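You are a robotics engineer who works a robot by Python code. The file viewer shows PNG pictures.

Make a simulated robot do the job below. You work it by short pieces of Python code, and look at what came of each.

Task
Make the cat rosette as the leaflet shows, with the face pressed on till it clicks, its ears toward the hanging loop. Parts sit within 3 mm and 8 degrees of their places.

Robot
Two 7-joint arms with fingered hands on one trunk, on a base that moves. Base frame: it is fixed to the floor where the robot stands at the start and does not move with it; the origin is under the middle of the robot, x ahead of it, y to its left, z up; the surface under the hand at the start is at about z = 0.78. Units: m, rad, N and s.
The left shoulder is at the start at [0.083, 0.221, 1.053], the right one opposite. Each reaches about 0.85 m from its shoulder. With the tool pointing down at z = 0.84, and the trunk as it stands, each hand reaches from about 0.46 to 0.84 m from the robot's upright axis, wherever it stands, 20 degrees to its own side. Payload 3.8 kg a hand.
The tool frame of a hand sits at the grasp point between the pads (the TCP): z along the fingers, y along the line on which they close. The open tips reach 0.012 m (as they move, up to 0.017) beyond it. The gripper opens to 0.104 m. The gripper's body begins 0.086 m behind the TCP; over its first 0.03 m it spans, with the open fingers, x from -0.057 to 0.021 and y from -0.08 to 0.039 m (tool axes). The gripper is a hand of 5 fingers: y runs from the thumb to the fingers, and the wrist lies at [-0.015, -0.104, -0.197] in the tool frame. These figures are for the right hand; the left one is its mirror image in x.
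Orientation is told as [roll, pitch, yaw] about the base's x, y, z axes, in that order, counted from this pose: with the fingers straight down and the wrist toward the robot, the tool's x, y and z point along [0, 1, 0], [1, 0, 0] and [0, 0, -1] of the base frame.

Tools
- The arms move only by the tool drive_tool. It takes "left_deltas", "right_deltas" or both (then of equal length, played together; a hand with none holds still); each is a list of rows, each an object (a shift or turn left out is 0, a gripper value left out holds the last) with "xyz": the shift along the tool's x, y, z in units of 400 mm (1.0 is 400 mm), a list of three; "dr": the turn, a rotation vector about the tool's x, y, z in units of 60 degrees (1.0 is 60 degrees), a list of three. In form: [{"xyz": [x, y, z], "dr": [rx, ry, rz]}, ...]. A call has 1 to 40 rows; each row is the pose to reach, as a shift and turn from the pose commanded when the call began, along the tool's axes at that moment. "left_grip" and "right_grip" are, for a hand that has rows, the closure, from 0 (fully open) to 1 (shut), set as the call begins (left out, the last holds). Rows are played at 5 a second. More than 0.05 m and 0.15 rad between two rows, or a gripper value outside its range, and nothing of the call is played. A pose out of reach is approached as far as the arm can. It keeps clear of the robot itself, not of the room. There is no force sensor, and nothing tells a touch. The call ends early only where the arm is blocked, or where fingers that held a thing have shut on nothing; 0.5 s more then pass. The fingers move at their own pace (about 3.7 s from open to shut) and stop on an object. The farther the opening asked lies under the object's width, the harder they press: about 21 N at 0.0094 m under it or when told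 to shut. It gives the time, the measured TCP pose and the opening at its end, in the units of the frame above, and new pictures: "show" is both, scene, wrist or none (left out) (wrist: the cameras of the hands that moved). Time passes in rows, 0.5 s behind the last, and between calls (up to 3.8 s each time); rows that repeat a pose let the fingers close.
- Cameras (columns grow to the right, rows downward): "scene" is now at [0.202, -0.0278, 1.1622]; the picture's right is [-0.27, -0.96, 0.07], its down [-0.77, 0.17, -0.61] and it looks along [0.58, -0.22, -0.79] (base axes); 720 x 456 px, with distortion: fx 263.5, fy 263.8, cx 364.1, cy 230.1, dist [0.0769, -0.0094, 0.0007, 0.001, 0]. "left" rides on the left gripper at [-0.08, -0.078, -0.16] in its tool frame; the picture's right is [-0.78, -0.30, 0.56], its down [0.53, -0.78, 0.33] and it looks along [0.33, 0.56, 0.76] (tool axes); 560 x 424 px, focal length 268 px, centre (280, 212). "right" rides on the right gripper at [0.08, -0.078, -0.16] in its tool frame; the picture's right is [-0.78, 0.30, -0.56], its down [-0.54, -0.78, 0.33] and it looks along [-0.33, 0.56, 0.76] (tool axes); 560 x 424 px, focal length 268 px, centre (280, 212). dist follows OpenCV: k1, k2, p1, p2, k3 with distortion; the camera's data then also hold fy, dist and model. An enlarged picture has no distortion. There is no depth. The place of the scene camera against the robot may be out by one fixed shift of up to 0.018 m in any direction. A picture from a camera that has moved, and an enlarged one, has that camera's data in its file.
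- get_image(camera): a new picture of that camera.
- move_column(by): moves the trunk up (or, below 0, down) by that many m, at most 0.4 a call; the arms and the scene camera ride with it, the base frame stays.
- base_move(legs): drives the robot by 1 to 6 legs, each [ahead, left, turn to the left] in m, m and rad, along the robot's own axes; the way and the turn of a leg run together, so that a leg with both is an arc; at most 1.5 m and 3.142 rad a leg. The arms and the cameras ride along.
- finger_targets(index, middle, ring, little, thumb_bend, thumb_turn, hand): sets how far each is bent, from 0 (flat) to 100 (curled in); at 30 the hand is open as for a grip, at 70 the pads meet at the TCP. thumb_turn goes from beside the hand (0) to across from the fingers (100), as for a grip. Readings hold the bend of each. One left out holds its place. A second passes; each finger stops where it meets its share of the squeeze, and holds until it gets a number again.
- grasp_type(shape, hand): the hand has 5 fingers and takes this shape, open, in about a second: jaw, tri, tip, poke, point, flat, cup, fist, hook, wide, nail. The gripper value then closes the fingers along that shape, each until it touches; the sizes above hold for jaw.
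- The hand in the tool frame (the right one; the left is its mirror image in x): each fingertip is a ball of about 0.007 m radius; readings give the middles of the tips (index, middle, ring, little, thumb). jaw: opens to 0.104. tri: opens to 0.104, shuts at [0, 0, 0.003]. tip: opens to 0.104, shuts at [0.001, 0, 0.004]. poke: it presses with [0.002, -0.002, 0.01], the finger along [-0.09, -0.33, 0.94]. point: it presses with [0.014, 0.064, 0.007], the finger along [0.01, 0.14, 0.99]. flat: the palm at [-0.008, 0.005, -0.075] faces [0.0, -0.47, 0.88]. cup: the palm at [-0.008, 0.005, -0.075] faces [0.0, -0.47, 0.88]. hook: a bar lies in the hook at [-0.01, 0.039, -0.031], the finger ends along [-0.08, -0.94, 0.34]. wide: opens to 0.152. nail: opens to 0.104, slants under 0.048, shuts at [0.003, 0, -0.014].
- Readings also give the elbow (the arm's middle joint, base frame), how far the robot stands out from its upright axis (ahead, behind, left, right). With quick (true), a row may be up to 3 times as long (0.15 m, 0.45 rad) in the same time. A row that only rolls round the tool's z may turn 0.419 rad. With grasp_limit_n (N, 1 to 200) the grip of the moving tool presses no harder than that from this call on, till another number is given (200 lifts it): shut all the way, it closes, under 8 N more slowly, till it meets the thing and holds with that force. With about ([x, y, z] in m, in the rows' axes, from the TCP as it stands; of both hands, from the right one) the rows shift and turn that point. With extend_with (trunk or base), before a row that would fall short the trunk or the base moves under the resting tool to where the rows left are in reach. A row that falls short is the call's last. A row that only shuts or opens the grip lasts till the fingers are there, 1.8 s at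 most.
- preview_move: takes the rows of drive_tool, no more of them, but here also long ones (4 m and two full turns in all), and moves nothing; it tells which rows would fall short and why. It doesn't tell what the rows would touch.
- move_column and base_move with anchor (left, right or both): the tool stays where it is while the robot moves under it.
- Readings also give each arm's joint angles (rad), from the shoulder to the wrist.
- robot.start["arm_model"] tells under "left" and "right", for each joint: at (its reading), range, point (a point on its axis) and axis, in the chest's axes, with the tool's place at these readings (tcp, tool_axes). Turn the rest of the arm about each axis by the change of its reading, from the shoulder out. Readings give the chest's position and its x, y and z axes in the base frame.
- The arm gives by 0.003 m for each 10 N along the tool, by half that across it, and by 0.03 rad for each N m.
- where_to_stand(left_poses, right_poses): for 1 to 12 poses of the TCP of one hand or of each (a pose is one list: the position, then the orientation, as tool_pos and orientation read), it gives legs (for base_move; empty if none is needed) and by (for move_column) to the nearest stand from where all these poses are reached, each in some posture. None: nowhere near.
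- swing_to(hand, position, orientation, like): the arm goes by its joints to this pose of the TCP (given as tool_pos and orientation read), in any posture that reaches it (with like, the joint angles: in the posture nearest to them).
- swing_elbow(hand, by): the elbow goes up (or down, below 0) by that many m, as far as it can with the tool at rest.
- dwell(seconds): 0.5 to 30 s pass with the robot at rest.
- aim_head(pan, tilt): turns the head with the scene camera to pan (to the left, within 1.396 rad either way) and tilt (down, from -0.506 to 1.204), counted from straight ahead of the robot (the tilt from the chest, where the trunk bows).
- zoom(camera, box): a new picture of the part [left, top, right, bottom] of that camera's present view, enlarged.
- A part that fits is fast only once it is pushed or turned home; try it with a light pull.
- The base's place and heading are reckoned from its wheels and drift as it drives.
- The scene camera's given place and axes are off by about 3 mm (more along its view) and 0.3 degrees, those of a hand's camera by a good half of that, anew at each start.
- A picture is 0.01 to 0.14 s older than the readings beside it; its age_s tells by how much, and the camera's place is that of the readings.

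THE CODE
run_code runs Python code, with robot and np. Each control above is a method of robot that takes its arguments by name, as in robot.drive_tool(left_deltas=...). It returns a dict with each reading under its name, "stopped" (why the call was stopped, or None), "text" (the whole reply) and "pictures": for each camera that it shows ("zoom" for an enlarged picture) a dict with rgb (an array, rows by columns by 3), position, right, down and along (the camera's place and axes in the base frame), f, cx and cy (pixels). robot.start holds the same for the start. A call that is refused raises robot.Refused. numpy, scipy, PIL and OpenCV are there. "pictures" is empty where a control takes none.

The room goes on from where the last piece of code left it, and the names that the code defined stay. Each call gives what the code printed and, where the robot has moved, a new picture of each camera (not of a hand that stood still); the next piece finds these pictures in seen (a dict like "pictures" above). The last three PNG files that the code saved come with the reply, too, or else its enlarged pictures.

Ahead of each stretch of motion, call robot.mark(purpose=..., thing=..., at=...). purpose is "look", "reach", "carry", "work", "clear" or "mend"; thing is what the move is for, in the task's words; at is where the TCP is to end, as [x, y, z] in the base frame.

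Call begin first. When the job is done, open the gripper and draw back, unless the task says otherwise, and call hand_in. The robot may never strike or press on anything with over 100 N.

Request:
begin()

```text
The code runs in /workdir/runs/start0.
time_s: 0.0
left_tool_pos: [0.5554, 0.0577, 1.0959]
left_orientation: [-0.002, 0.001, -0.001]
left_width: 0.1037
left_shape: jaw
left_bend: [30.0, 30.0, 30.0, 30.0, 30.0, 97.0]
left_fingertips: [[-0.0059, 0.0577, 0.0033], [0.0108, 0.0582, 0.0043], [0.0279, 0.0602, 0.0003], [0.0434, 0.0571, -0.0187], [-0.0005, -0.0591, 0.0017]]
left_joint angles: [1.834, 0.353, -0.84, 1.651, 0.948, -2.011, 0.927]
left_elbow: [0.3632, 0.3017, 1.0751]
right_tool_pos: [0.4751, -0.3305, 1.0503]
right_orientation: [0.0, 0.001, 0.0]
right_width: 0.1038
right_shape: jaw
right_bend: [30.0, 30.0, 30.0, 30.0, 30.0, 97.0]
right_fingertips: [[0.005, 0.0577, 0.0024], [-0.0109, 0.0592, 0.0035], [-0.0276, 0.0583, -0.0005], [-0.043, 0.0568, -0.0195], [-0.0002, -0.0587, 0.0017]]
right_joint angles: [1.278, 1.262, -0.3, 2.065, -1.785, 1.784, -2.567]
right_elbow: [0.1772, -0.4951, 1.0263]
trunk travel left (down, up): [-0.142, 0.314]
robot x, y, heading: [0.0022, 0.0043, 0.002]
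stands out: [0.632, 0.316, 0.377, 0.572]
chest position: [0.0448, 0.0001, 1.0616]
chest axes: [[0.9668, 0.0, -0.2555], [0.0, 1.0, 0.0001], [0.2555, -0.0001, 0.9668]]
head pan, tilt: [-0.278, 0.658]
at 0 s; pictures: scene, right, left
```

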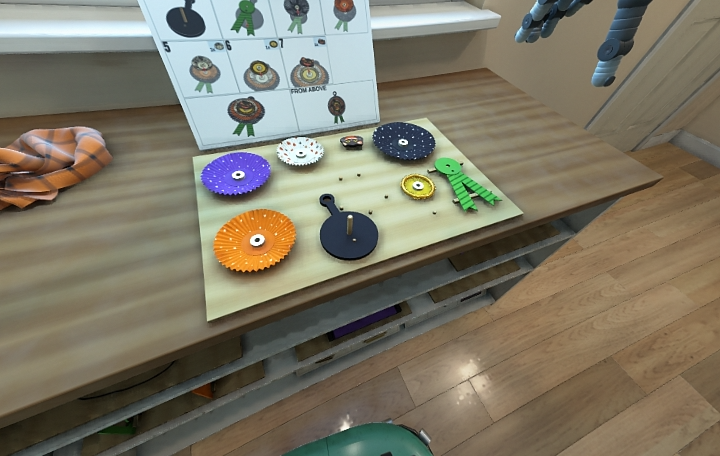

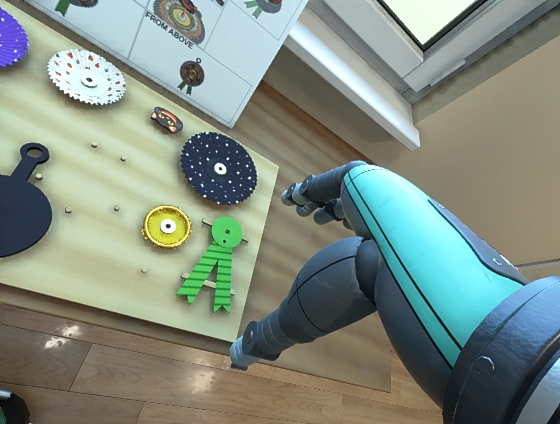

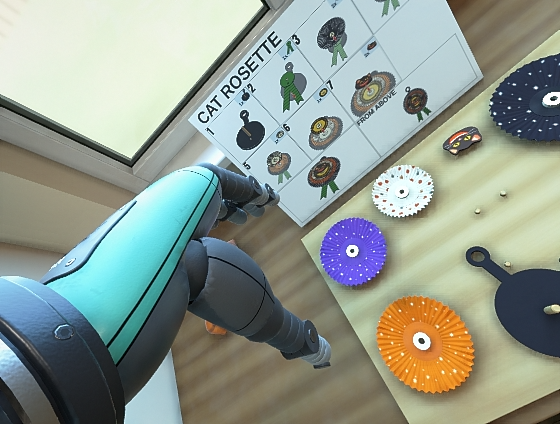

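```python
from PIL import Image
import json
def sv(p,name):
    Image.fromarray(p['rgb']).save(name)
print(robot.start.keys())
print(robot.start['pictures']['scene'].keys())
r=robot.zoom(camera='left',box=[180,0,490,235]); sv(r['pictures']['zoom'],'a.png'); print(r['text'])
print({k:v for k,v in r['pictures']['zoom'].items() if k!='rgb'}, r['pictures']['zoom']['rgb'].shape)
r=robot.zoom(camera='scene',box=[140,0,390,150]); sv(r['pictures']['zoom'],'b.png')
r=robot.zoom(camera='scene',box=[180,100,530,330]); sv(r['pictures']['zoom'],'c.png')
```

```text
dict_keys(['stopped', 'text', 'time_s', 'left_tool_pos', 'left_orientation', 'left_width', 'left_shape', 'left_bend', 'left_fingertips', 'left_joint angles', 'left_elbow', 'right_tool_pos', 'right_orientation', 'right_width', 'right_shape', 'right_bend', 'right_fingertips', 'right_joint angles', 'right_elbow', 'trunk travel left (down, up)', 'robot x, y, heading', 'stands out', 'chest position', 'chest axes', 'head pan, tilt', 'pictures', 'arm_model'])
dict_keys(['position', 'right', 'down', 'along', 'f', 'cx', 'cy', 'fy', 'dist', 'model', 'age_s', 'rgb'])
1.80 times; it has an f, cx and cy of its own
{'position': array([ 0.4775, -0.023 ,  1.256 ]), 'right': array([-0.2964, -0.7763, -0.5564]), 'down': array([-0.7768,  0.5348, -0.3324]), 'along': array([ 0.5557,  0.3337, -0.7616]), 'f': 483.7, 'cx': 180.8, 'cy': 382.5, 'age_s': 0.039} (424, 560, 3)
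at 0 s; pictures: a.png, b.png, c.png
```

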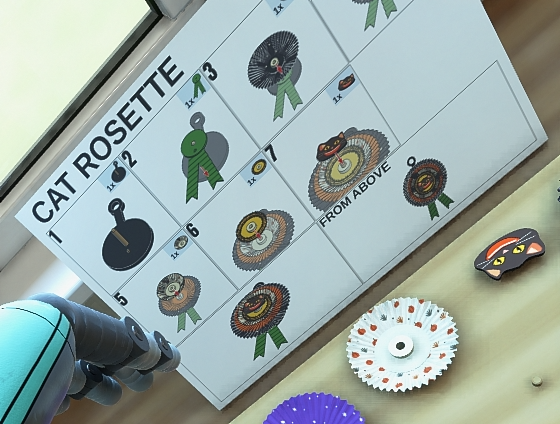

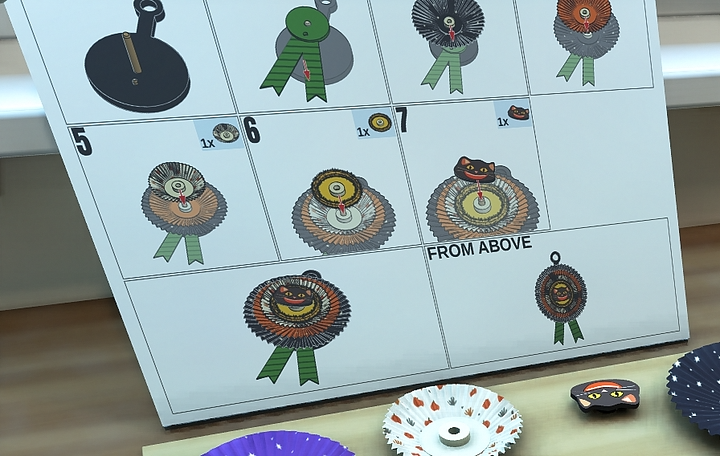

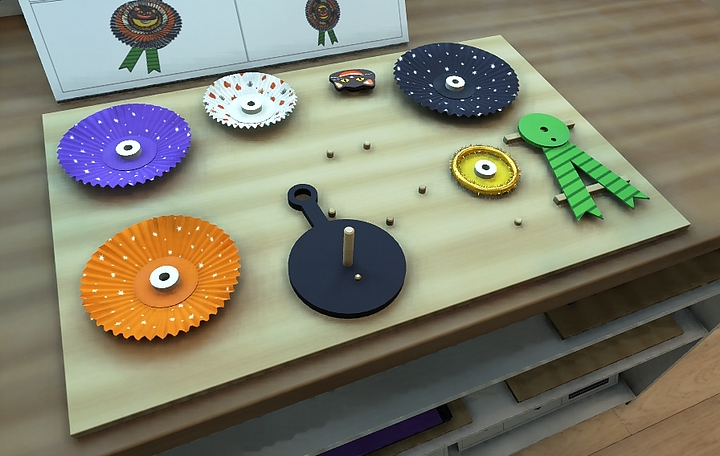

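```python
r=robot.zoom(camera='left',box=[200,40,340,160]); sv(r['pictures']['zoom'],'a.png')
r=robot.zoom(camera='left',box=[290,0,430,106]); sv(r['pictures']['zoom'],'b.png')
r=robot.zoom(camera='scene',box=[260,0,380,76]); sv(r['pictures']['zoom'],'c.png')
```

```text
at 0 s; pictures: a.png, b.png, c.png
```

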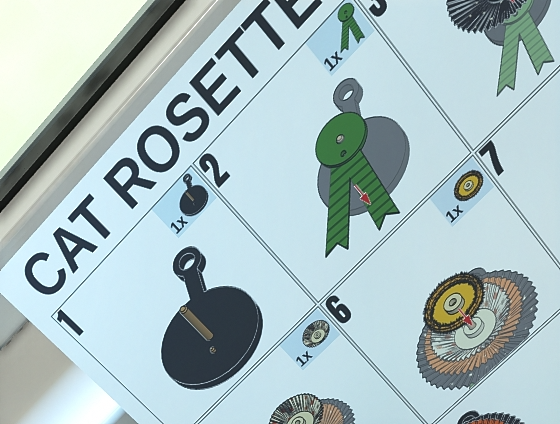

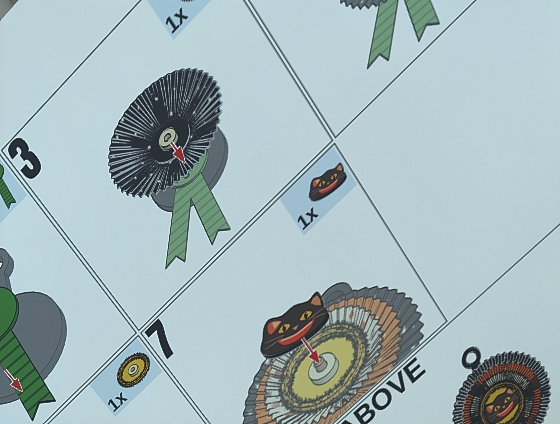

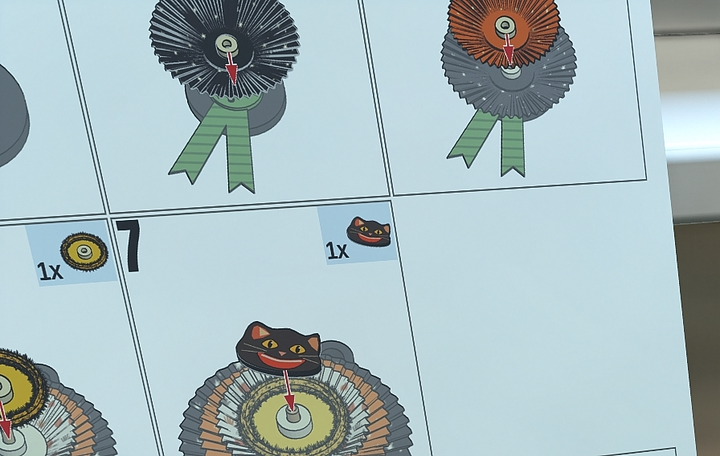

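```python
r=robot.zoom(camera='scene',box=[155,0,275,76]); sv(r['pictures']['zoom'],'a.png')
r=robot.zoom(camera='scene',box=[165,30,285,106]); sv(r['pictures']['zoom'],'b.png')
r=robot.zoom(camera='scene',box=[220,60,360,145]); sv(r['pictures']['zoom'],'c.png')
```

```text
at 0 s; pictures: a.png, b.png, c.png
```

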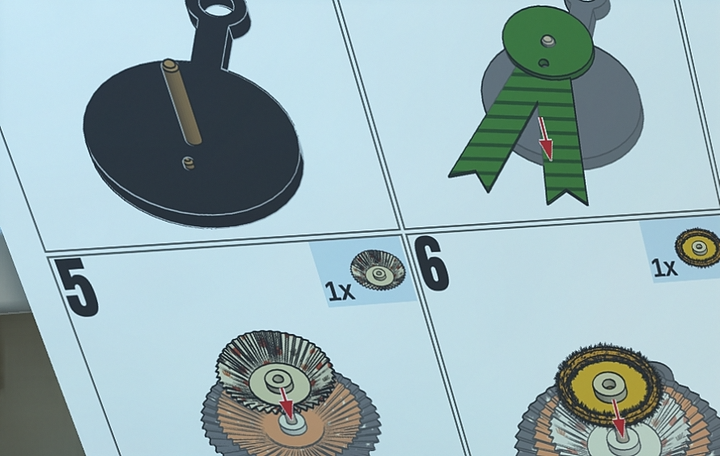

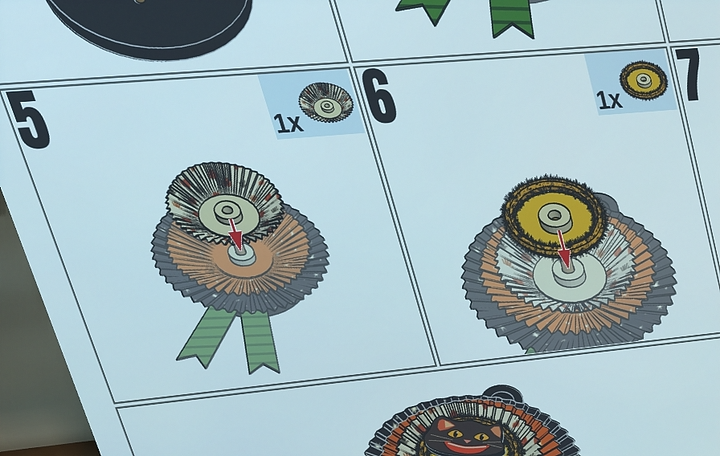

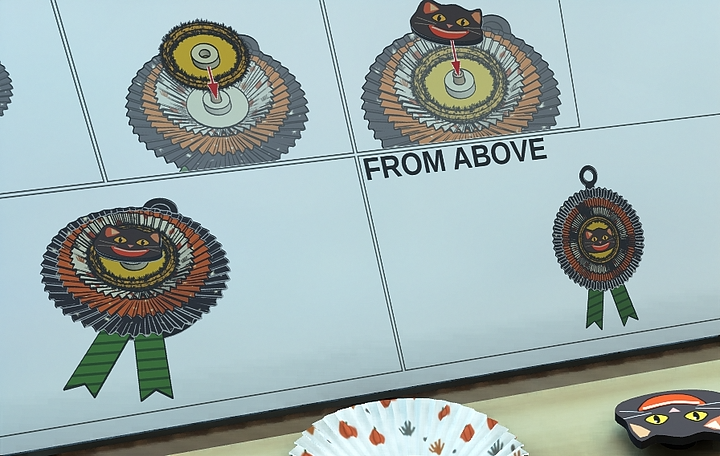

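```python
Z={}
def zm(cam,box,name,save=True):
    r=robot.zoom(camera=cam,box=[int(round(b)) for b in box]); p=r['pictures']['zoom']; Z[name]=p
    if save: sv(p,name+'.png')
    return p
zm('scene',[290,188,410,264],'s_base')
zm('scene',[395,145,515,221],'s_rib')
zm('scene',[325,105,445,181],'s_face')
for k in Z: print(k,{kk:v for kk,v in Z[k].items() if kk!='rgb'})
print({kk:v for kk,v in robot.start['pictures']['scene'].items() if kk!='rgb'})
print(robot.start['arm_model'])
```

```text
s_base {'position': array([ 0.202 , -0.0278,  1.1622]), 'right': array([-0.2653, -0.9616,  0.0701]), 'down': array([-0.7708,  0.1679, -0.6145]), 'along': array([ 0.5792, -0.2171, -0.7858]), 'f': 1586.7, 'cx': 444.0, 'cy': 252.8, 'age_s': 0.046}
s_rib {'position': array([ 0.202 , -0.0278,  1.1622]), 'right': array([-0.2653, -0.9616,  0.0701]), 'down': array([-0.7708,  0.1679, -0.6145]), 'along': array([ 0.5792, -0.2171, -0.7858]), 'f': 1594.8, 'cx': -178.4, 'cy': 510.2, 'age_s': 0.046}
s_face {'position': array([ 0.202 , -0.0278,  1.1622]), 'right': array([-0.2653, -0.9616,  0.0701]), 'down': array([-0.7708,  0.1679, -0.6145]), 'along': array([ 0.5792, -0.2171, -0.7858]), 'f': 1593.9, 'cx': 235.7, 'cy': 747.0, 'age_s': 0.046}
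{'position': array([ 0.202 , -0.0278,  1.1622]), 'right': array([-0.2653, -0.9616,  0.0701]), 'down': array([-0.7708,  0.1679, -0.6145]), 'along': array([ 0.5792, -0.2171, -0.7858]), 'f': 263.5, 'cx': 364.1, 'cy': 230.1, 'fy': 263.8, 'dist': array([ 0.0769, -0.0094,  0.0007,  0.001 ,  0.    ]), 'model': 'radial', 'age_s': 0.046}
{'left': {'at': [1.83399, 0.35308, -0.83985, 1.65108, 0.94736, -2.0101, 0.92729], 'range': [[-1.15192, 2.96706], [-0.40143, 2.56563], [-2.56563, 2.56563], [0.03491, 2.51327], [-2.86234, 2.86234], [-2.00713, 2.00713], [-3.00197, 3.00197]], 'point': [[0.0396, 0.1522, 0.0002], [0.0396, 0.2212, 0.0002], [0.119, 0.2515, 0.0216], [0.3064, 0.3015, 0.0926], [0.3334, 0.234, 0.1739], [0.3338, 0.0726, 0.3277], [0.377, 0.0726, 0.2937]], 'axis': [[0.0, -1.0, 0.0001], [-0.2605, 0.0001, 0.9655], [-0.9059, -0.3458, -0.2444], [0.4168, -0.6265, -0.6586], [-0.0017, 0.724, -0.6898], [-0.4946, -0.6001, -0.6287], [-0.7859, -0.0001, 0.6184]], 'slides': [False, False, False, False, False, False, False], 'tcp': [0.4852, 0.0576, 0.1637], 'tool_axes': [[-0.0002, 1.0, -0.0001], [0.9668, 0.0002, 0.2555], [0.2555, 0.0, -0.9668]]}, 'right': {'at': [1.2781, 1.2617, -0.30037, 2.0649, -1.78512, 1.78338, -2.5679], 'range': [[-1.15192, 2.96706], [-0.40143, 2.56563], [-2.56563, 2.56563], [0.03491, 2.51327], [-2.86234, 2.86234], [-2.00713, 2.00713], [-3.00197, 3.00197]], 'point': [[0.0396, -0.152, 0.0002], [0.0396, -0.221, 0.0002], [0.0651, -0.3045, -0.0075], [0.1408, -0.4965, -0.0007], [0.1919, -0.4643, 0.0901], [0.2681, -0.3459, 0.263], [0.3114, -0.3459, 0.2289]], 'axis': [[0.0, -1.0, 0.0001], [-0.2882, -0.0001, -0.9576], [0.2913, -0.9526, -0.0876], [-0.7861, -0.2905, 0.5456], [0.3419, 0.5311, 0.7753], [-0.3361, 0.8395, -0.4269], [0.7857, 0.0, -0.6186]], 'slides': [False, False, False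, False, False, False, False], 'tcp': [0.4195, -0.3309, 0.0989], 'tool_axes': [[-0.0004, 1.0, -0.0005], [0.9669, 0.0005, 0.2552], [0.2552, -0.0004, -0.9669]]}}
at 0 s; pictures: s_base.png, s_rib.png, s_face.png
```

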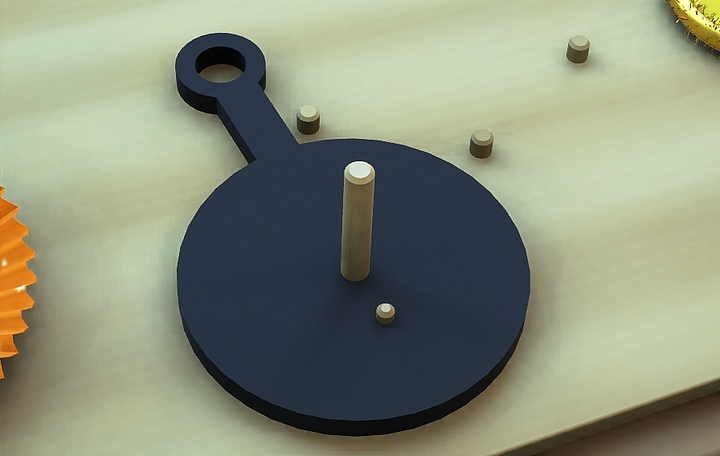

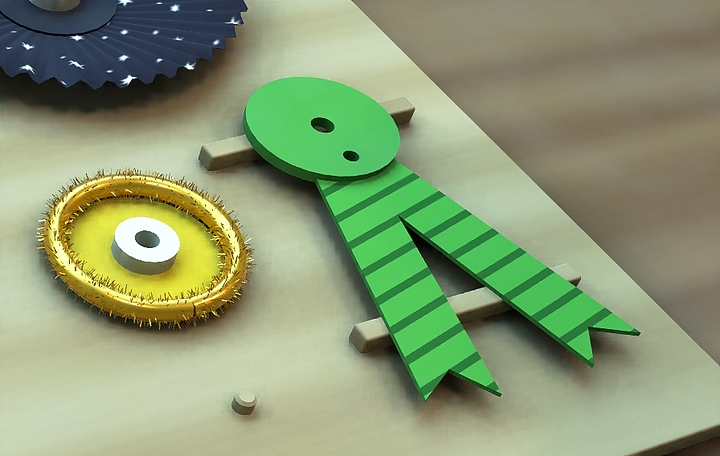

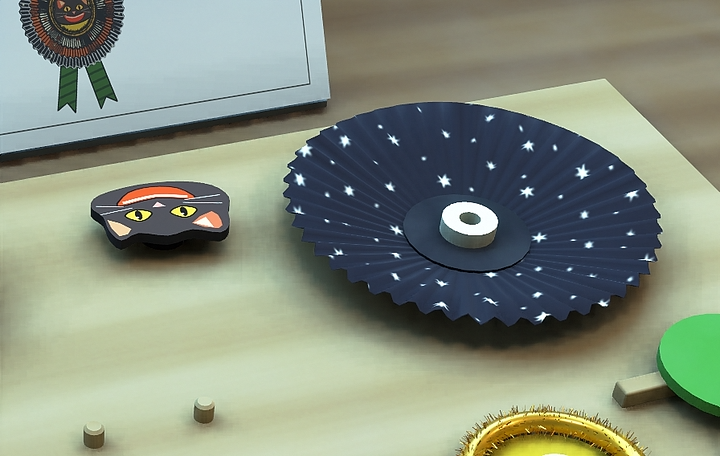

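```python
zm('right',[130,200,290,321],'r_rib')
zm('right',[125,88,218,158],'r_face')
zm('right',[165,125,278,211],'r_black')
```

```text
at 0 s; pictures: r_rib.png, r_face.png, r_black.png
```

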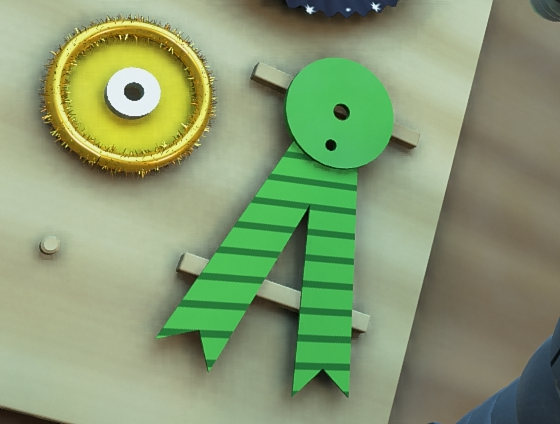

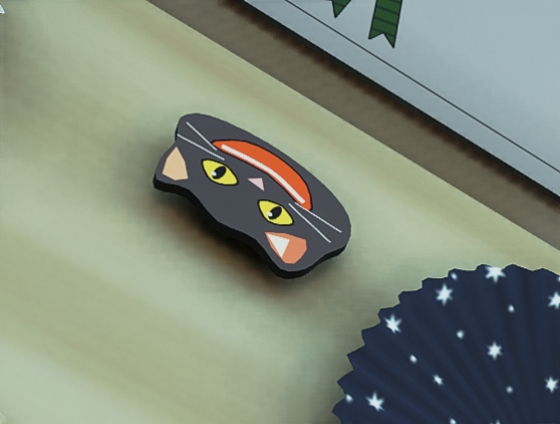

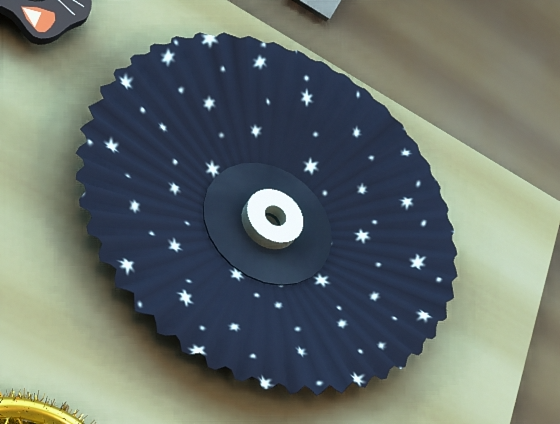

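```python
zm('left',[400,240,560,361],'l_base')
zm('left',[415,105,508,175],'l_face')
zm('left',[355,290,500,400],'l_orange')
```

```text
at 0 s; pictures: l_base.png, l_face.png, l_orange.png
```

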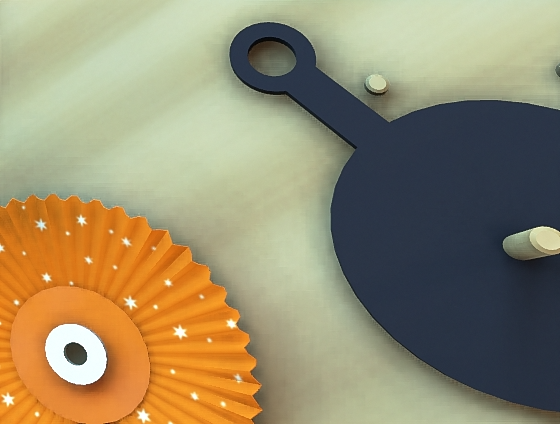

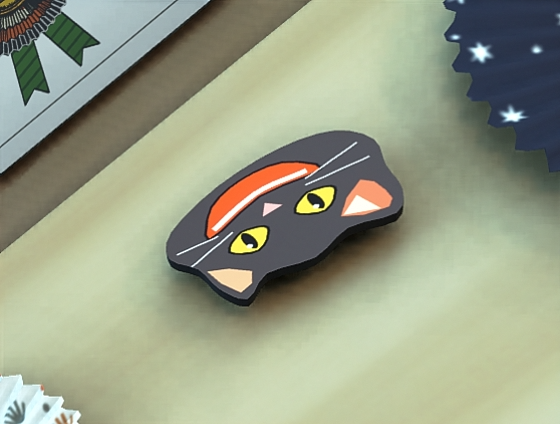

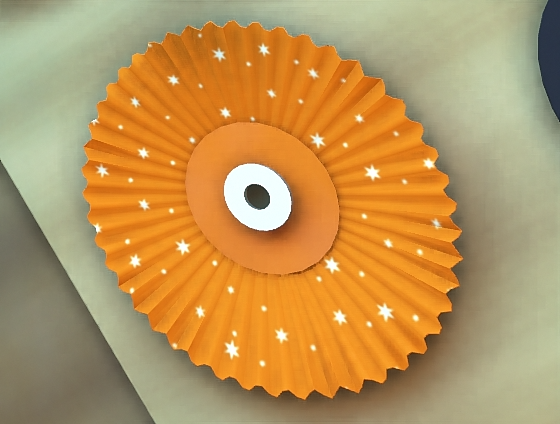

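```python
zm('right',[0,130,180,266],'r_base')
zm('right',[35,38,140,118],'r_white')
zm('left',[355,155,455,231],'l_white')
```

```text
at 0 s; pictures: r_base.png, r_white.png, l_white.png
```

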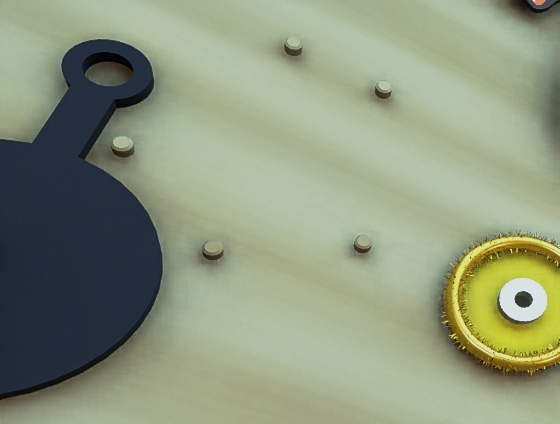

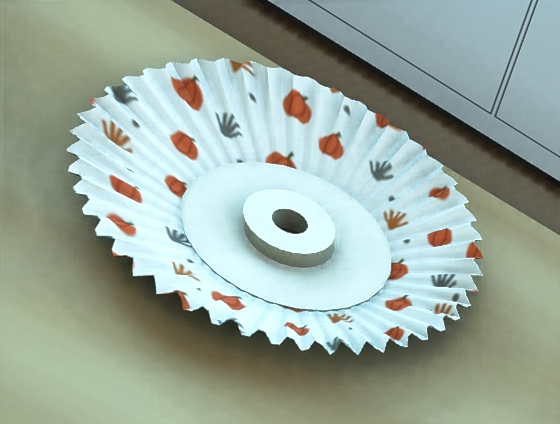

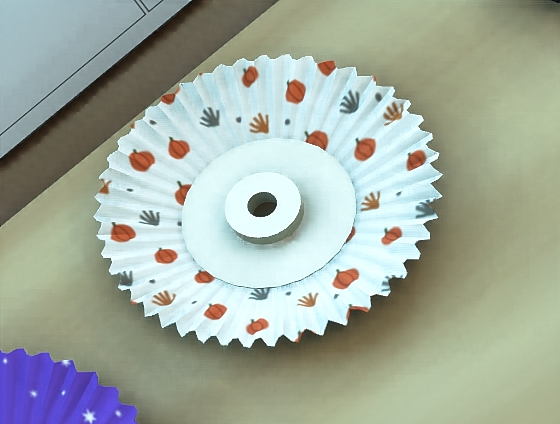

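```python
zm('scene',[195,202,315,278],'s_orange')
zm('scene',[260,118,380,194],'s_white')
zm('left',[467,60,560,130],'l_black')
```

```text
at 0 s; pictures: s_orange.png, s_white.png, l_black.png
```

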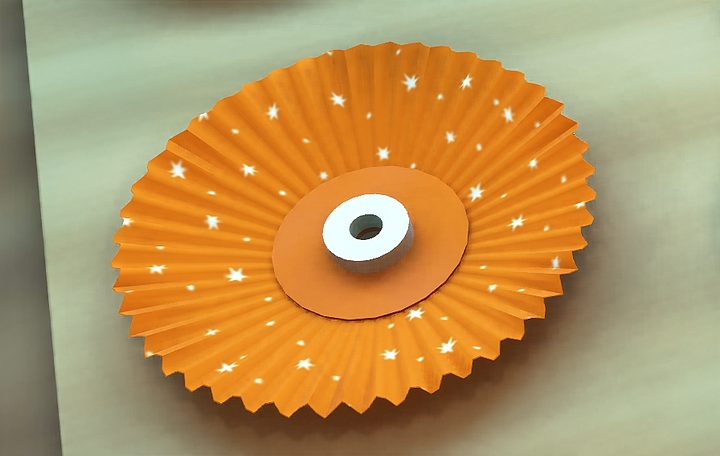

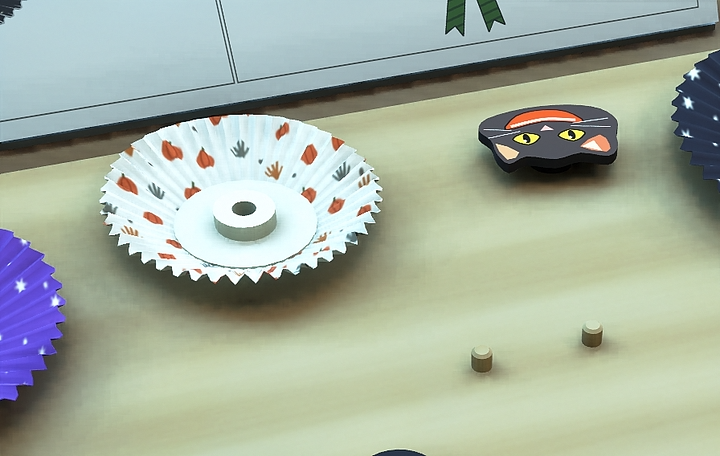

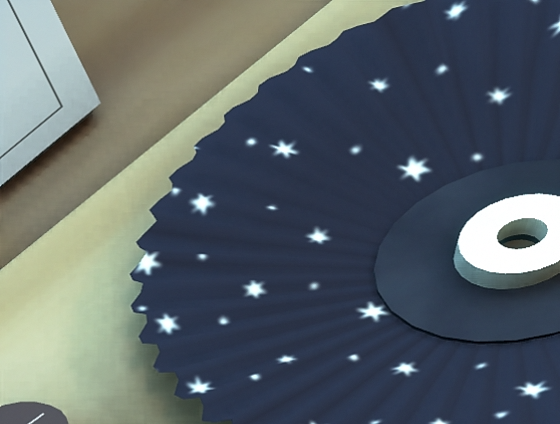

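```python
from scipy.optimize import least_squares
from scipy.spatial.transform import Rotation as Rot
import cv2
def axes(p):
    M=np.array([p['right'],p['down'],p['along']],float).T
    U,S,Vt=np.linalg.svd(M); return U@Vt
def ray(p,u,v):
    d=axes(p)@np.array([(u-p['cx'])/p['f'],(v-p['cy'])/p['f'],1]); return np.array(p['position'],float),d/np.linalg.norm(d)
def tri(rs):
    A=np.zeros((3,3));b=np.zeros(3)
    for o,d in rs:
        P=np.eye(3)-np.outer(d,d);A+=P;b+=P@o
    X=np.linalg.solve(A,b)
    return X,[round(1000*np.linalg.norm(np.cross(X-o,d)),2) for o,d in rs]
obs={
'white':[('l_white',262.3,204.3),('r_white',289.5,221),('s_white',243.7,208.3)],
'black':[('l_black',522,233),('r_black',275,214.5),('s_face',469.5,217.5)],
'orange':[('l_orange',257,196.5),('s_orange',366,227)],
'gold':[('r_rib',133.5,91.5),('s_rib',147.3,239.5)],
'rib_c':[('r_rib',341.5,112),('s_rib',322.5,125)],
'rib_s':[('r_rib',331,145),('s_rib',351,156)],
'nose':[('l_face',271,208.5),('r_face',257,183),('s_face',158.5,204)],
'eyeL':[('l_face',249,241),('r_face',219.5,172),('s_face',138.5,215)],
'eyeR':[('l_face',315,200),('r_face',275.5,213),('s_face',183,211.5)],
'loop':[('l_base',272,56),('r_base',108.5,69),('s_base',220.5,64.5)],
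'peg1':[('l_base',376.5,83),('r_base',121.5,143),('s_base',308,111.5)],
'peg2':[('r_base',212,247.5),('s_base',482,135.5)],
'peg3':[('r_base',363,241.5),('s_base',579,42)],
'peg4':[('r_base',293,42.5),('s_white',482,351.5)],
'peg5':[('r_base',383.5,86),('s_white',592.5,327)],
'peg6':[('r_rib',49,243.5),('s_rib',245,398)],
'post':[('l_base',546,240),('s_base',359.5,169.5)],
}
for k,o in obs.items():
    print(k,*tri([ray(Z[n],u,v) for n,u,v in o]), tri([ray(Z[n],u,v) for n,u,v in o if n[0]!='s']) if len(o)==3 else '')
names=list(obs)
def proj(p,X,dp=np.zeros(3),dr=np.zeros(3)):
    R=Rot.from_rotvec(dr).as_matrix()@axes(p); c=(np.asarray(X)-p['position']-dp)@R
    return np.stack([p['cx']+p['f']*c[...,0]/c[...,2],p['cy']+p['f']*c[...,1]/c[...,2]],-1)
def res(x):
    cam={'s':x[0:6],'l':x[6:12],'r':x[12:18]}; P=x[18:].reshape(-1,3); out=[]
    for i,k in enumerate(names):
        for n,u,v in obs[k]:
            c=cam[n[0]]; out+=list((proj(Z[n],P[i],c[:3],c[3:])-[u,v])/0.8)
    out+=list(x[0:3]/0.01)+list(x[3:6]/0.005)+list(x[6:9]/0.002)+list(x[9:12]/0.003)+list(x[12:15]/0.002)+list(x[15:18]/0.003)
    return np.array(out)
x0=np.concatenate([np.zeros(18)]+[tri([ray(Z[n],u,v) for n,u,v in obs[k]])[0] for k in names])
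s=least_squares(res,x0); print(s.cost, s.x[:18].reshape(3,6).round(4))
P0={k:s.x[18+3*i:21+3*i] for i,k in enumerate(names)}
for k in P0: print(k,P0[k].round(4))
C0={'s':s.x[0:6],'l':s.x[6:12],'r':s.x[12:18]}
```

```text
white [ 0.69908409 -0.0506165   0.80152768] [np.float64(0.95), np.float64(2.03), np.float64(2.43)] (array([ 0.70040024, -0.05088069,  0.79762367]), [np.float64(0.45), np.float64(0.45)])
black [ 0.70093126 -0.28716279  0.80236034] [np.float64(2.41), np.float64(1.49), np.float64(1.57)] (array([ 0.70357821, -0.28862203,  0.79678177]), [np.float64(1.26), np.float64(1.26)])
orange [0.48691676 0.04651994 0.79981316] [np.float64(1.48), np.float64(1.48)] 
gold [ 0.55656878 -0.267064    0.80124087] [np.float64(0.28), np.float64(0.28)] 
rib_c [ 0.59744093 -0.3524651   0.80531318] [np.float64(0.13), np.float64(0.13)] 
rib_s [ 0.57996631 -0.35516604  0.80491466] [np.float64(0.02), np.float64(0.02)] 
nose [ 0.72263071 -0.16747017  0.80663242] [np.float64(1.8), np.float64(2.04), np.float64(2.05)] (array([ 0.72519571, -0.16815633,  0.80108396]), [np.float64(0.89), np.float64(0.89)])
eyeL [ 0.71831479 -0.15854318  0.80586084] [np.float64(1.78), np.float64(1.88), np.float64(1.85)] (array([ 0.72056529, -0.15908438,  0.80087292]), [np.float64(0.99), np.float64(0.99)])
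eyeR [ 0.71841134 -0.17610542  0.80542945] [np.float64(1.66), np.float64(1.85), np.float64(1.86)] (array([ 0.72064526, -0.1768254 ,  0.80046911]), [np.float64(0.86), np.float64(0.86)])
loop [ 0.55618712 -0.07958686  0.79909992] [np.float64(0.6), np.float64(1.3), np.float64(1.39)] (array([ 0.55637604, -0.07976268,  0.79644124]), [np.float64(0.3), np.float64(0.3)])
peg1 [ 0.53240934 -0.10216092  0.79738805] [np.float64(0.72), np.float64(1.3), np.float64(1.19)] (array([ 0.53261912, -0.1021699 ,  0.79404863]), [np.float64(0.19), np.float64(0.19)])
peg2 [ 0.51182153 -0.1528203   0.79786729] [np.float64(0.85), np.float64(0.85)] 
peg3 [ 0.5445575  -0.19544334  0.798574  ] [np.float64(0.68), np.float64(0.68)] 
peg4 [ 0.61192007 -0.11830941  0.79867459] [np.float64(1.31), np.float64(1.31)] 
peg5 [ 0.61724249 -0.15840315  0.79893738] [np.float64(1.09), np.float64(1.09)] 
peg6 [ 0.48631996 -0.27223676  0.79666398] [np.float64(0.08), np.float64(0.08)] 
post [ 0.46919091 -0.10100398  0.84289467] [np.float64(0.44), np.float64(0.44)] 
4.29462427420861 [[ 0.0044 -0.0006 -0.0071 -0.0023  0.0024 -0.0013]
 [-0.0004 -0.0001  0.0017 -0.0008 -0.0006  0.0017]
 [ 0.0002  0.0001 -0.0014  0.0009  0.0002 -0.0013]]
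white [ 0.7012 -0.051   0.7966]
black [ 0.7036 -0.2889  0.7971]
orange [0.4869 0.0453 0.7966]
gold [ 0.5577 -0.2671  0.7963]
rib_c [ 0.5997 -0.3535  0.799 ]
rib_s [ 0.582  -0.3561  0.7988]
nose [ 0.7255 -0.1685  0.801 ]
eyeL [ 0.7211 -0.1595  0.8004]
eyeR [ 0.7211 -0.1772  0.8001]
loop [ 0.5564 -0.0801  0.7963]
peg1 [ 0.5325 -0.1026  0.795 ]
peg2 [ 0.512  -0.1526  0.795 ]
peg3 [ 0.5451 -0.1953  0.7947]
peg4 [ 0.6121 -0.1185  0.7951]
peg5 [ 0.6178 -0.1585  0.7948]
peg6 [ 0.487  -0.2719  0.7927]
post [ 0.4691 -0.102   0.8397]
at 0 s; pictures: none, as the robot has not moved
```

```python
from PIL import ImageDraw
def corr(p,c):
    q=dict(p); R=Rot.from_rotvec(c[3:]).as_matrix()@axes(p)
    q['position']=np.array(p['position'])+c[:3]; q['right'],q['down'],q['along']=R.T; return q
ZC={k:corr(Z[k],C0[k[0]]) for k in Z}
def onz(p,u,v,z):
    o,d=ray(p,u,v); return o+d*(z-o[2])/d[2]
def ortho(p,c,z,half,n=800,grid=0.01):
    # picture: up=+x, left=+y
    t=(np.arange(n)+0.5-n/2)*2*half/n
    X=np.stack([np.repeat((c[0]-t)[:,None],n,1),np.repeat((c[1]-t)[None,:],n,0),np.full((n,n),z)],-1)
    uv=proj(p,X).astype(np.float32)
    im=Image.fromarray(cv2.remap(p['rgb'],uv[...,0]-0.5,uv[...,1]-0.5,cv2.INTER_CUBIC))
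    if grid:
        d=ImageDraw.Draw(im,'RGBA')
        for g in np.arange(np.ceil((c[0]-half)/grid),np.floor((c[0]+half)/grid)+1)*grid:
            r=(c[0]-g)/(2*half)*n+n/2; d.line([(0,r),(n,r)],fill=(255,0,0,70)); d.text((2,r),'%.3f'%g,fill=(255,0,0,255))
        for g in np.arange(np.ceil((c[1]-half)/grid),np.floor((c[1]+half)/grid)+1)*grid:
            r=(c[1]-g)/(2*half)*n+n/2; d.line([(r,0),(r,n)],fill=(255,0,0,70)); d.text((r,2),'%.3f'%g,fill=(255,0,0,255))
    return im
ortho(ZC['r_rib'],(0.56,-0.345),0.799,0.08).save('a.png')
ortho(ZC['s_base'],(0.49,-0.11),0.796,0.085).save('b.png')
zm('right',[210,150,400,385],'r_hand')
```

```text
at 0 s; pictures: a.png, b.png, r_hand.png
```

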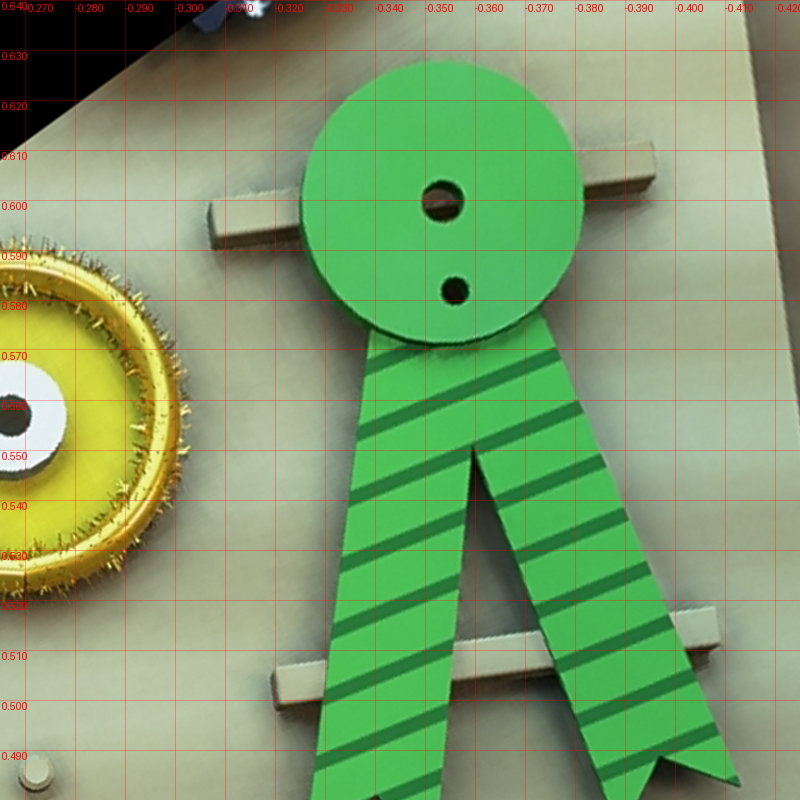

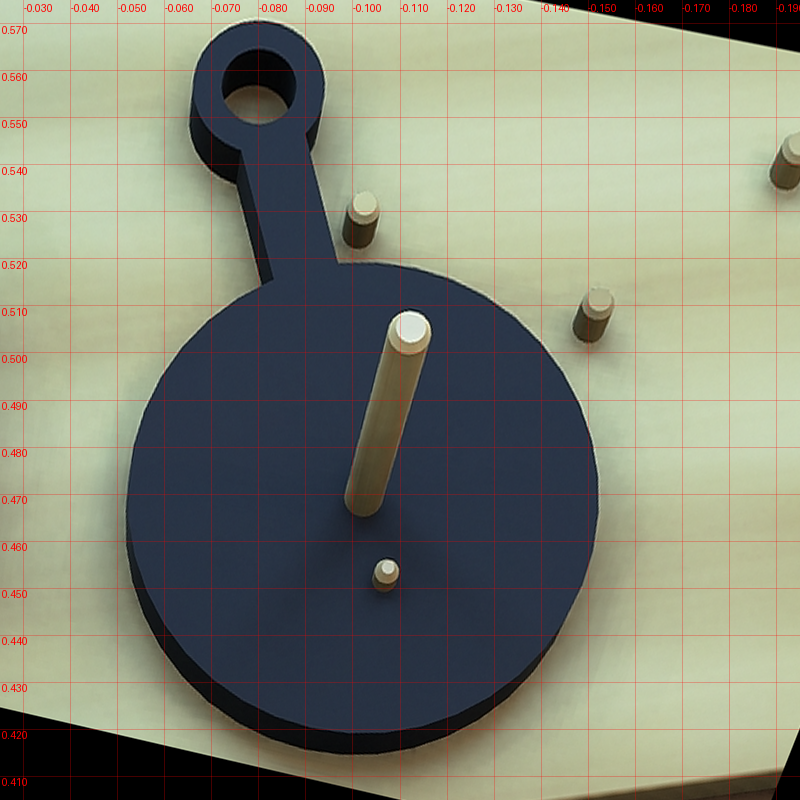

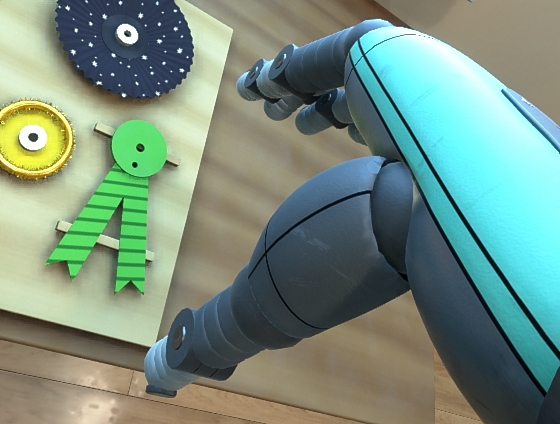

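```python
S0=robot.start['pictures']
robot.mark(purpose='look',thing='leaflet',at=list(robot.start['right_tool_pos']))
r=robot.aim_head(pan=-0.278,tilt=0.40); print(r['text']); last=r
zm('scene',[130,0,400,215],'s2_leaf')
zm('scene',[260,0,400,100],'s2_leaf2')
```

```text
time_s: 1.2
left_tool_pos: [0.5554, 0.0577, 1.0959]
left_orientation: [-0.002, 0.001, -0.001]
left_width: 0.1037
left_shape: jaw
left_bend: [30.0, 30.0, 30.0, 30.0, 30.0, 97.0]
left_fingertips: [[-0.0059, 0.0577, 0.0033], [0.0108, 0.0582, 0.0043], [0.0279, 0.0602, 0.0003], [0.0434, 0.0571, -0.0187], [-0.0005, -0.0591, 0.0017]]
left_joint angles: [1.834, 0.353, -0.84, 1.651, 0.948, -2.011, 0.927]
left_elbow: [0.3632, 0.3017, 1.0751]
right_tool_pos: [0.4751, -0.3305, 1.0503]
right_orientation: [0.0, 0.001, 0.0]
right_width: 0.1038
right_shape: jaw
right_bend: [30.0, 30.0, 30.0, 30.0, 30.0, 97.0]
right_fingertips: [[0.005, 0.0577, 0.0024], [-0.0109, 0.0592, 0.0035], [-0.0276, 0.0583, -0.0005], [-0.043, 0.0568, -0.0195], [-0.0002, -0.0587, 0.0017]]
right_joint angles: [1.278, 1.262, -0.3, 2.065, -1.785, 1.784, -2.567]
right_elbow: [0.1772, -0.4951, 1.0263]
trunk travel left (down, up): [-0.142, 0.314]
robot x, y, heading: [0.0022, 0.0043, 0.002]
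stands out: [0.632, 0.316, 0.377, 0.572]
chest position: [0.0448, 0.0001, 1.0616]
chest axes: [[0.9668, 0.0, -0.2555], [0.0, 1.0, 0.0001], [0.2555, -0.0001, 0.9668]]
head pan, tilt: [-0.278, 0.4]
at 1 s; pictures: scene, s2_leaf.png, s2_leaf2.png
```

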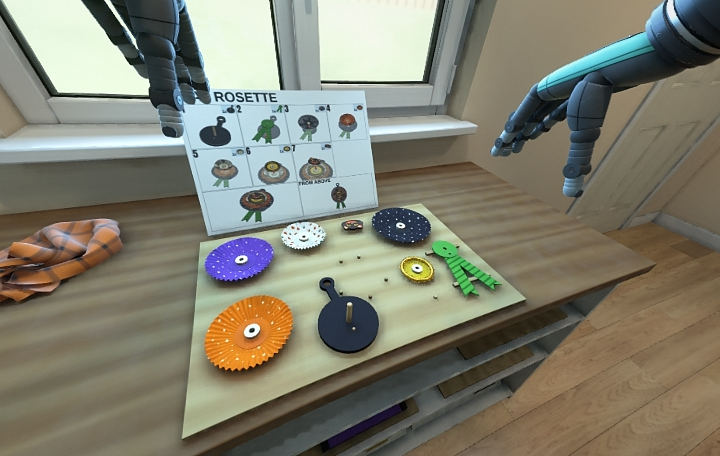

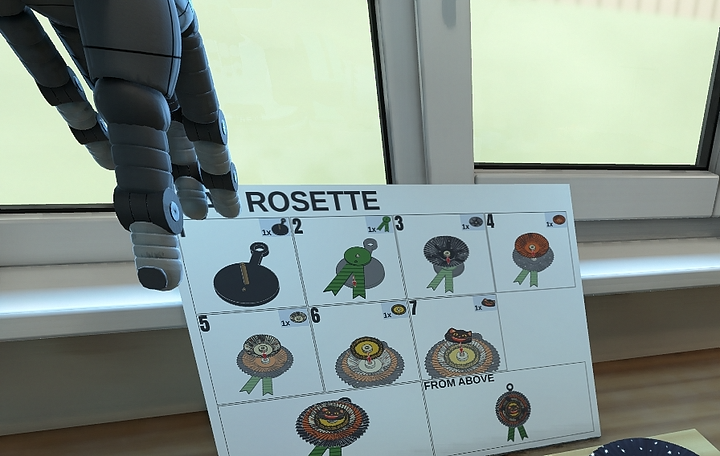

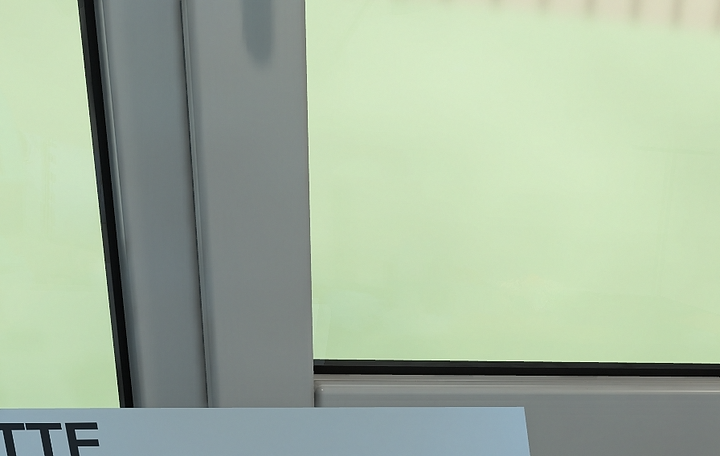

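```python
S1=seen['scene']
zm('scene',[180,85,300,161],'s2_leaf')
zm('scene',[265,90,385,166],'s2_leaf2')
zm('scene',[300,235,460,336],'s2_pegs')
print({kk:v for kk,v in S1.items() if kk!='rgb'})
```

```text
{'position': array([ 0.2168, -0.0301,  1.1865]), 'right': array([-0.2653, -0.9616,  0.07  ]), 'down': array([-0.597 ,  0.1068, -0.7951]), 'along': array([ 0.7571, -0.2528, -0.6024]), 'f': 263.5, 'cx': 364.1, 'cy': 230.1, 'fy': 263.8, 'dist': array([ 0.0769, -0.0094,  0.0007,  0.001 ,  0.    ]), 'model': 'radial', 'age_s': 0.047}
at 1 s; pictures: s2_leaf.png, s2_leaf2.png, s2_pegs.png
```

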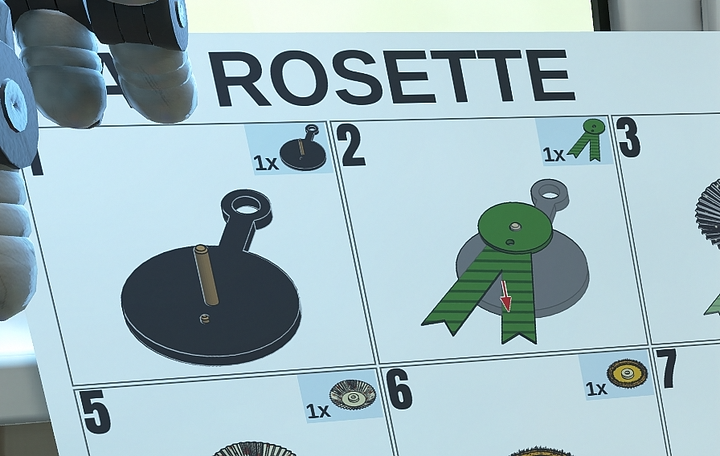

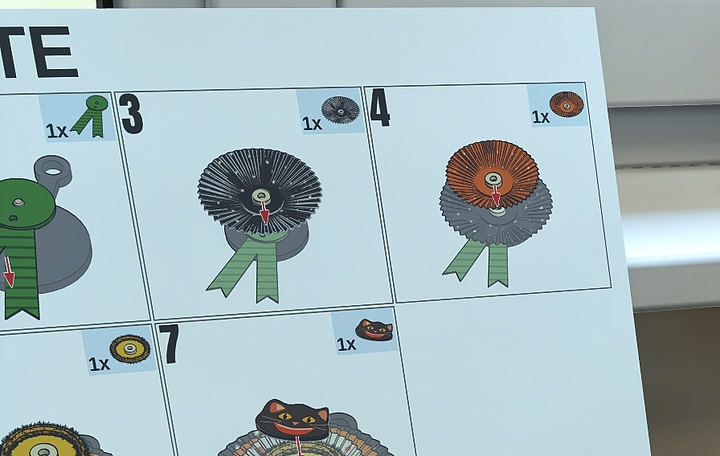

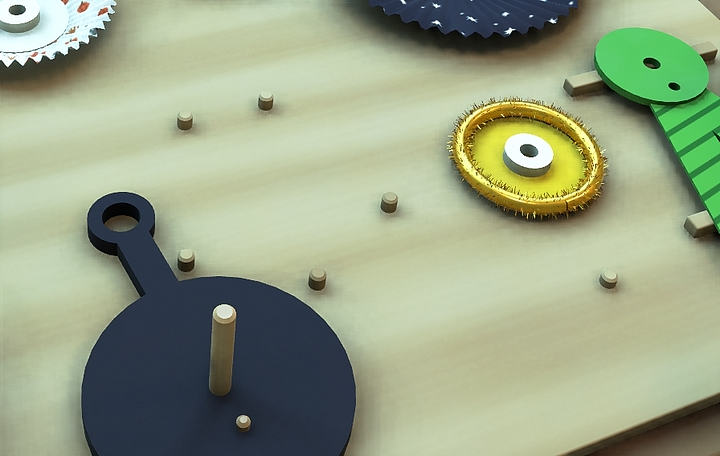

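```python
ortho(ZC['l_face'],(0.724,-0.168),0.8005,0.035,n=600,grid=0.005).save('a.png')
ortho(ZC['r_face'],(0.724,-0.168),0.8005,0.035,n=600,grid=0.005).save('b.png')
def rimfit(name,pts,c):
    def f(x):
        return [np.linalg.norm(onz(ZC[name],u,v,x[0])[:2]-c[:2])-x[1] for u,v in pts]
    s=least_squares(f,[0.8,0.05]); return s.x.round(4),np.round(s.fun,4)
print('orange rim',rimfit('s_orange',[(112,266),(129,336),(218,403),(325,417),(439,391),(563,295),(596,196),(563,105),(418,43),(300,59),(168,141)],P0['orange']))
print('orange disc',rimfit('s_orange',[(273,255),(350,319),(469,228),(385,166)],P0['orange']))
print('orange hub',rimfit('s_orange',[(323,233),(358,261),(410,222),(372,194)],P0['orange']))
print('black rim',rimfit('s_face',[(284,196),(349,280),(480,324),(610,305),(662,247),(600,149),(440,102),(322,129)],P0['black']))
print('black disc',rimfit('s_face',[(403,226),(480,271),(532,240),(455,194)],P0['black']))
print('white rim',rimfit('s_white',[(99,203),(143,263),(236,283),(333,261),(383,200),(343,141),(235,114),(132,145)],P0['white']))
print('white disc',rimfit('s_white',[(174,225),(245,267),(317,220),(245,180)],P0['white']))
print('gold ring top',rimfit('s_rib',[(53,225),(160,313),(240,260),(130,180)],P0['gold']))
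print('gold hub',rimfit('s_rib',[(114,236),(152,262),(180,243),(142,217)],P0['gold']))
L=corr(S0['left'],C0['l']); Rr=corr(S0['right'],C0['r'])
print('leaflet bottom',onz(L,303,227,0.78),onz(L,483,78,0.78),onz(Rr,231,128,0.78))
print('mat',onz(L,301,239,0.788),onz(Rr,279,166,0.788),onz(Rr,237,341,0.788))
q=corr(Z['s2_leaf2'],C0['s']); q1=corr(Z['s2_leaf'],C0['s'])
print('digit3',tri([ray(q,128,112),ray(L,297,40)]))
p=zm('scene',[322,205,382,243],'s2_face')
```

```text
orange rim (array([0.8024, 0.0612]), array([-0.0003,  0.0003, -0.    , -0.0002,  0.    ,  0.0001, -0.0002,
        0.0005,  0.0004, -0.    , -0.0005]))
orange disc (array([0.7906, 0.0254]), array([-0.0002, -0.    ,  0.0002,  0.0001]))
orange hub (array([0.7965, 0.0111]), array([-0.0001, -0.0001,  0.0002,  0.    ]))
black rim (array([0.8024, 0.0741]), array([-0.0003, -0.0008,  0.0004,  0.0003,  0.0007, -0.0005,  0.0001,
        0.0002]))
black disc (array([0.7907, 0.0257]), array([-0.0004,  0.    ,  0.0004, -0.0001]))
white rim (array([0.8025, 0.0493]), array([-0.0003, -0.    , -0.0002,  0.0003,  0.0005, -0.0013,  0.0003,
        0.0007]))
white disc (array([0.7906, 0.0254]), array([-0.0002,  0.    ,  0.0001,  0.0001]))
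gold ring top (array([0.7942, 0.0323]), array([-0.0005,  0.0004, -0.0003,  0.0004]))
gold hub (array([0.7964, 0.0111]), array([ 0.0002, -0.0001, -0.    , -0.0001]))
leaflet bottom [0.75799529 0.14834338 0.78      ] [ 0.8161785  -0.26816263  0.78      ] [ 0.81973795 -0.26572431  0.78      ]
mat [0.73148295 0.15992215 0.788     ] [ 0.80848495 -0.39481359  0.788     ] [ 0.4534854  -0.44637152  0.788     ]
digit3 (array([ 0.90961862, -0.04609875,  1.01418009]), [np.float64(1.0), np.float64(1.0)])
at 1 s; pictures: a.png, b.png, s2_face.png
```

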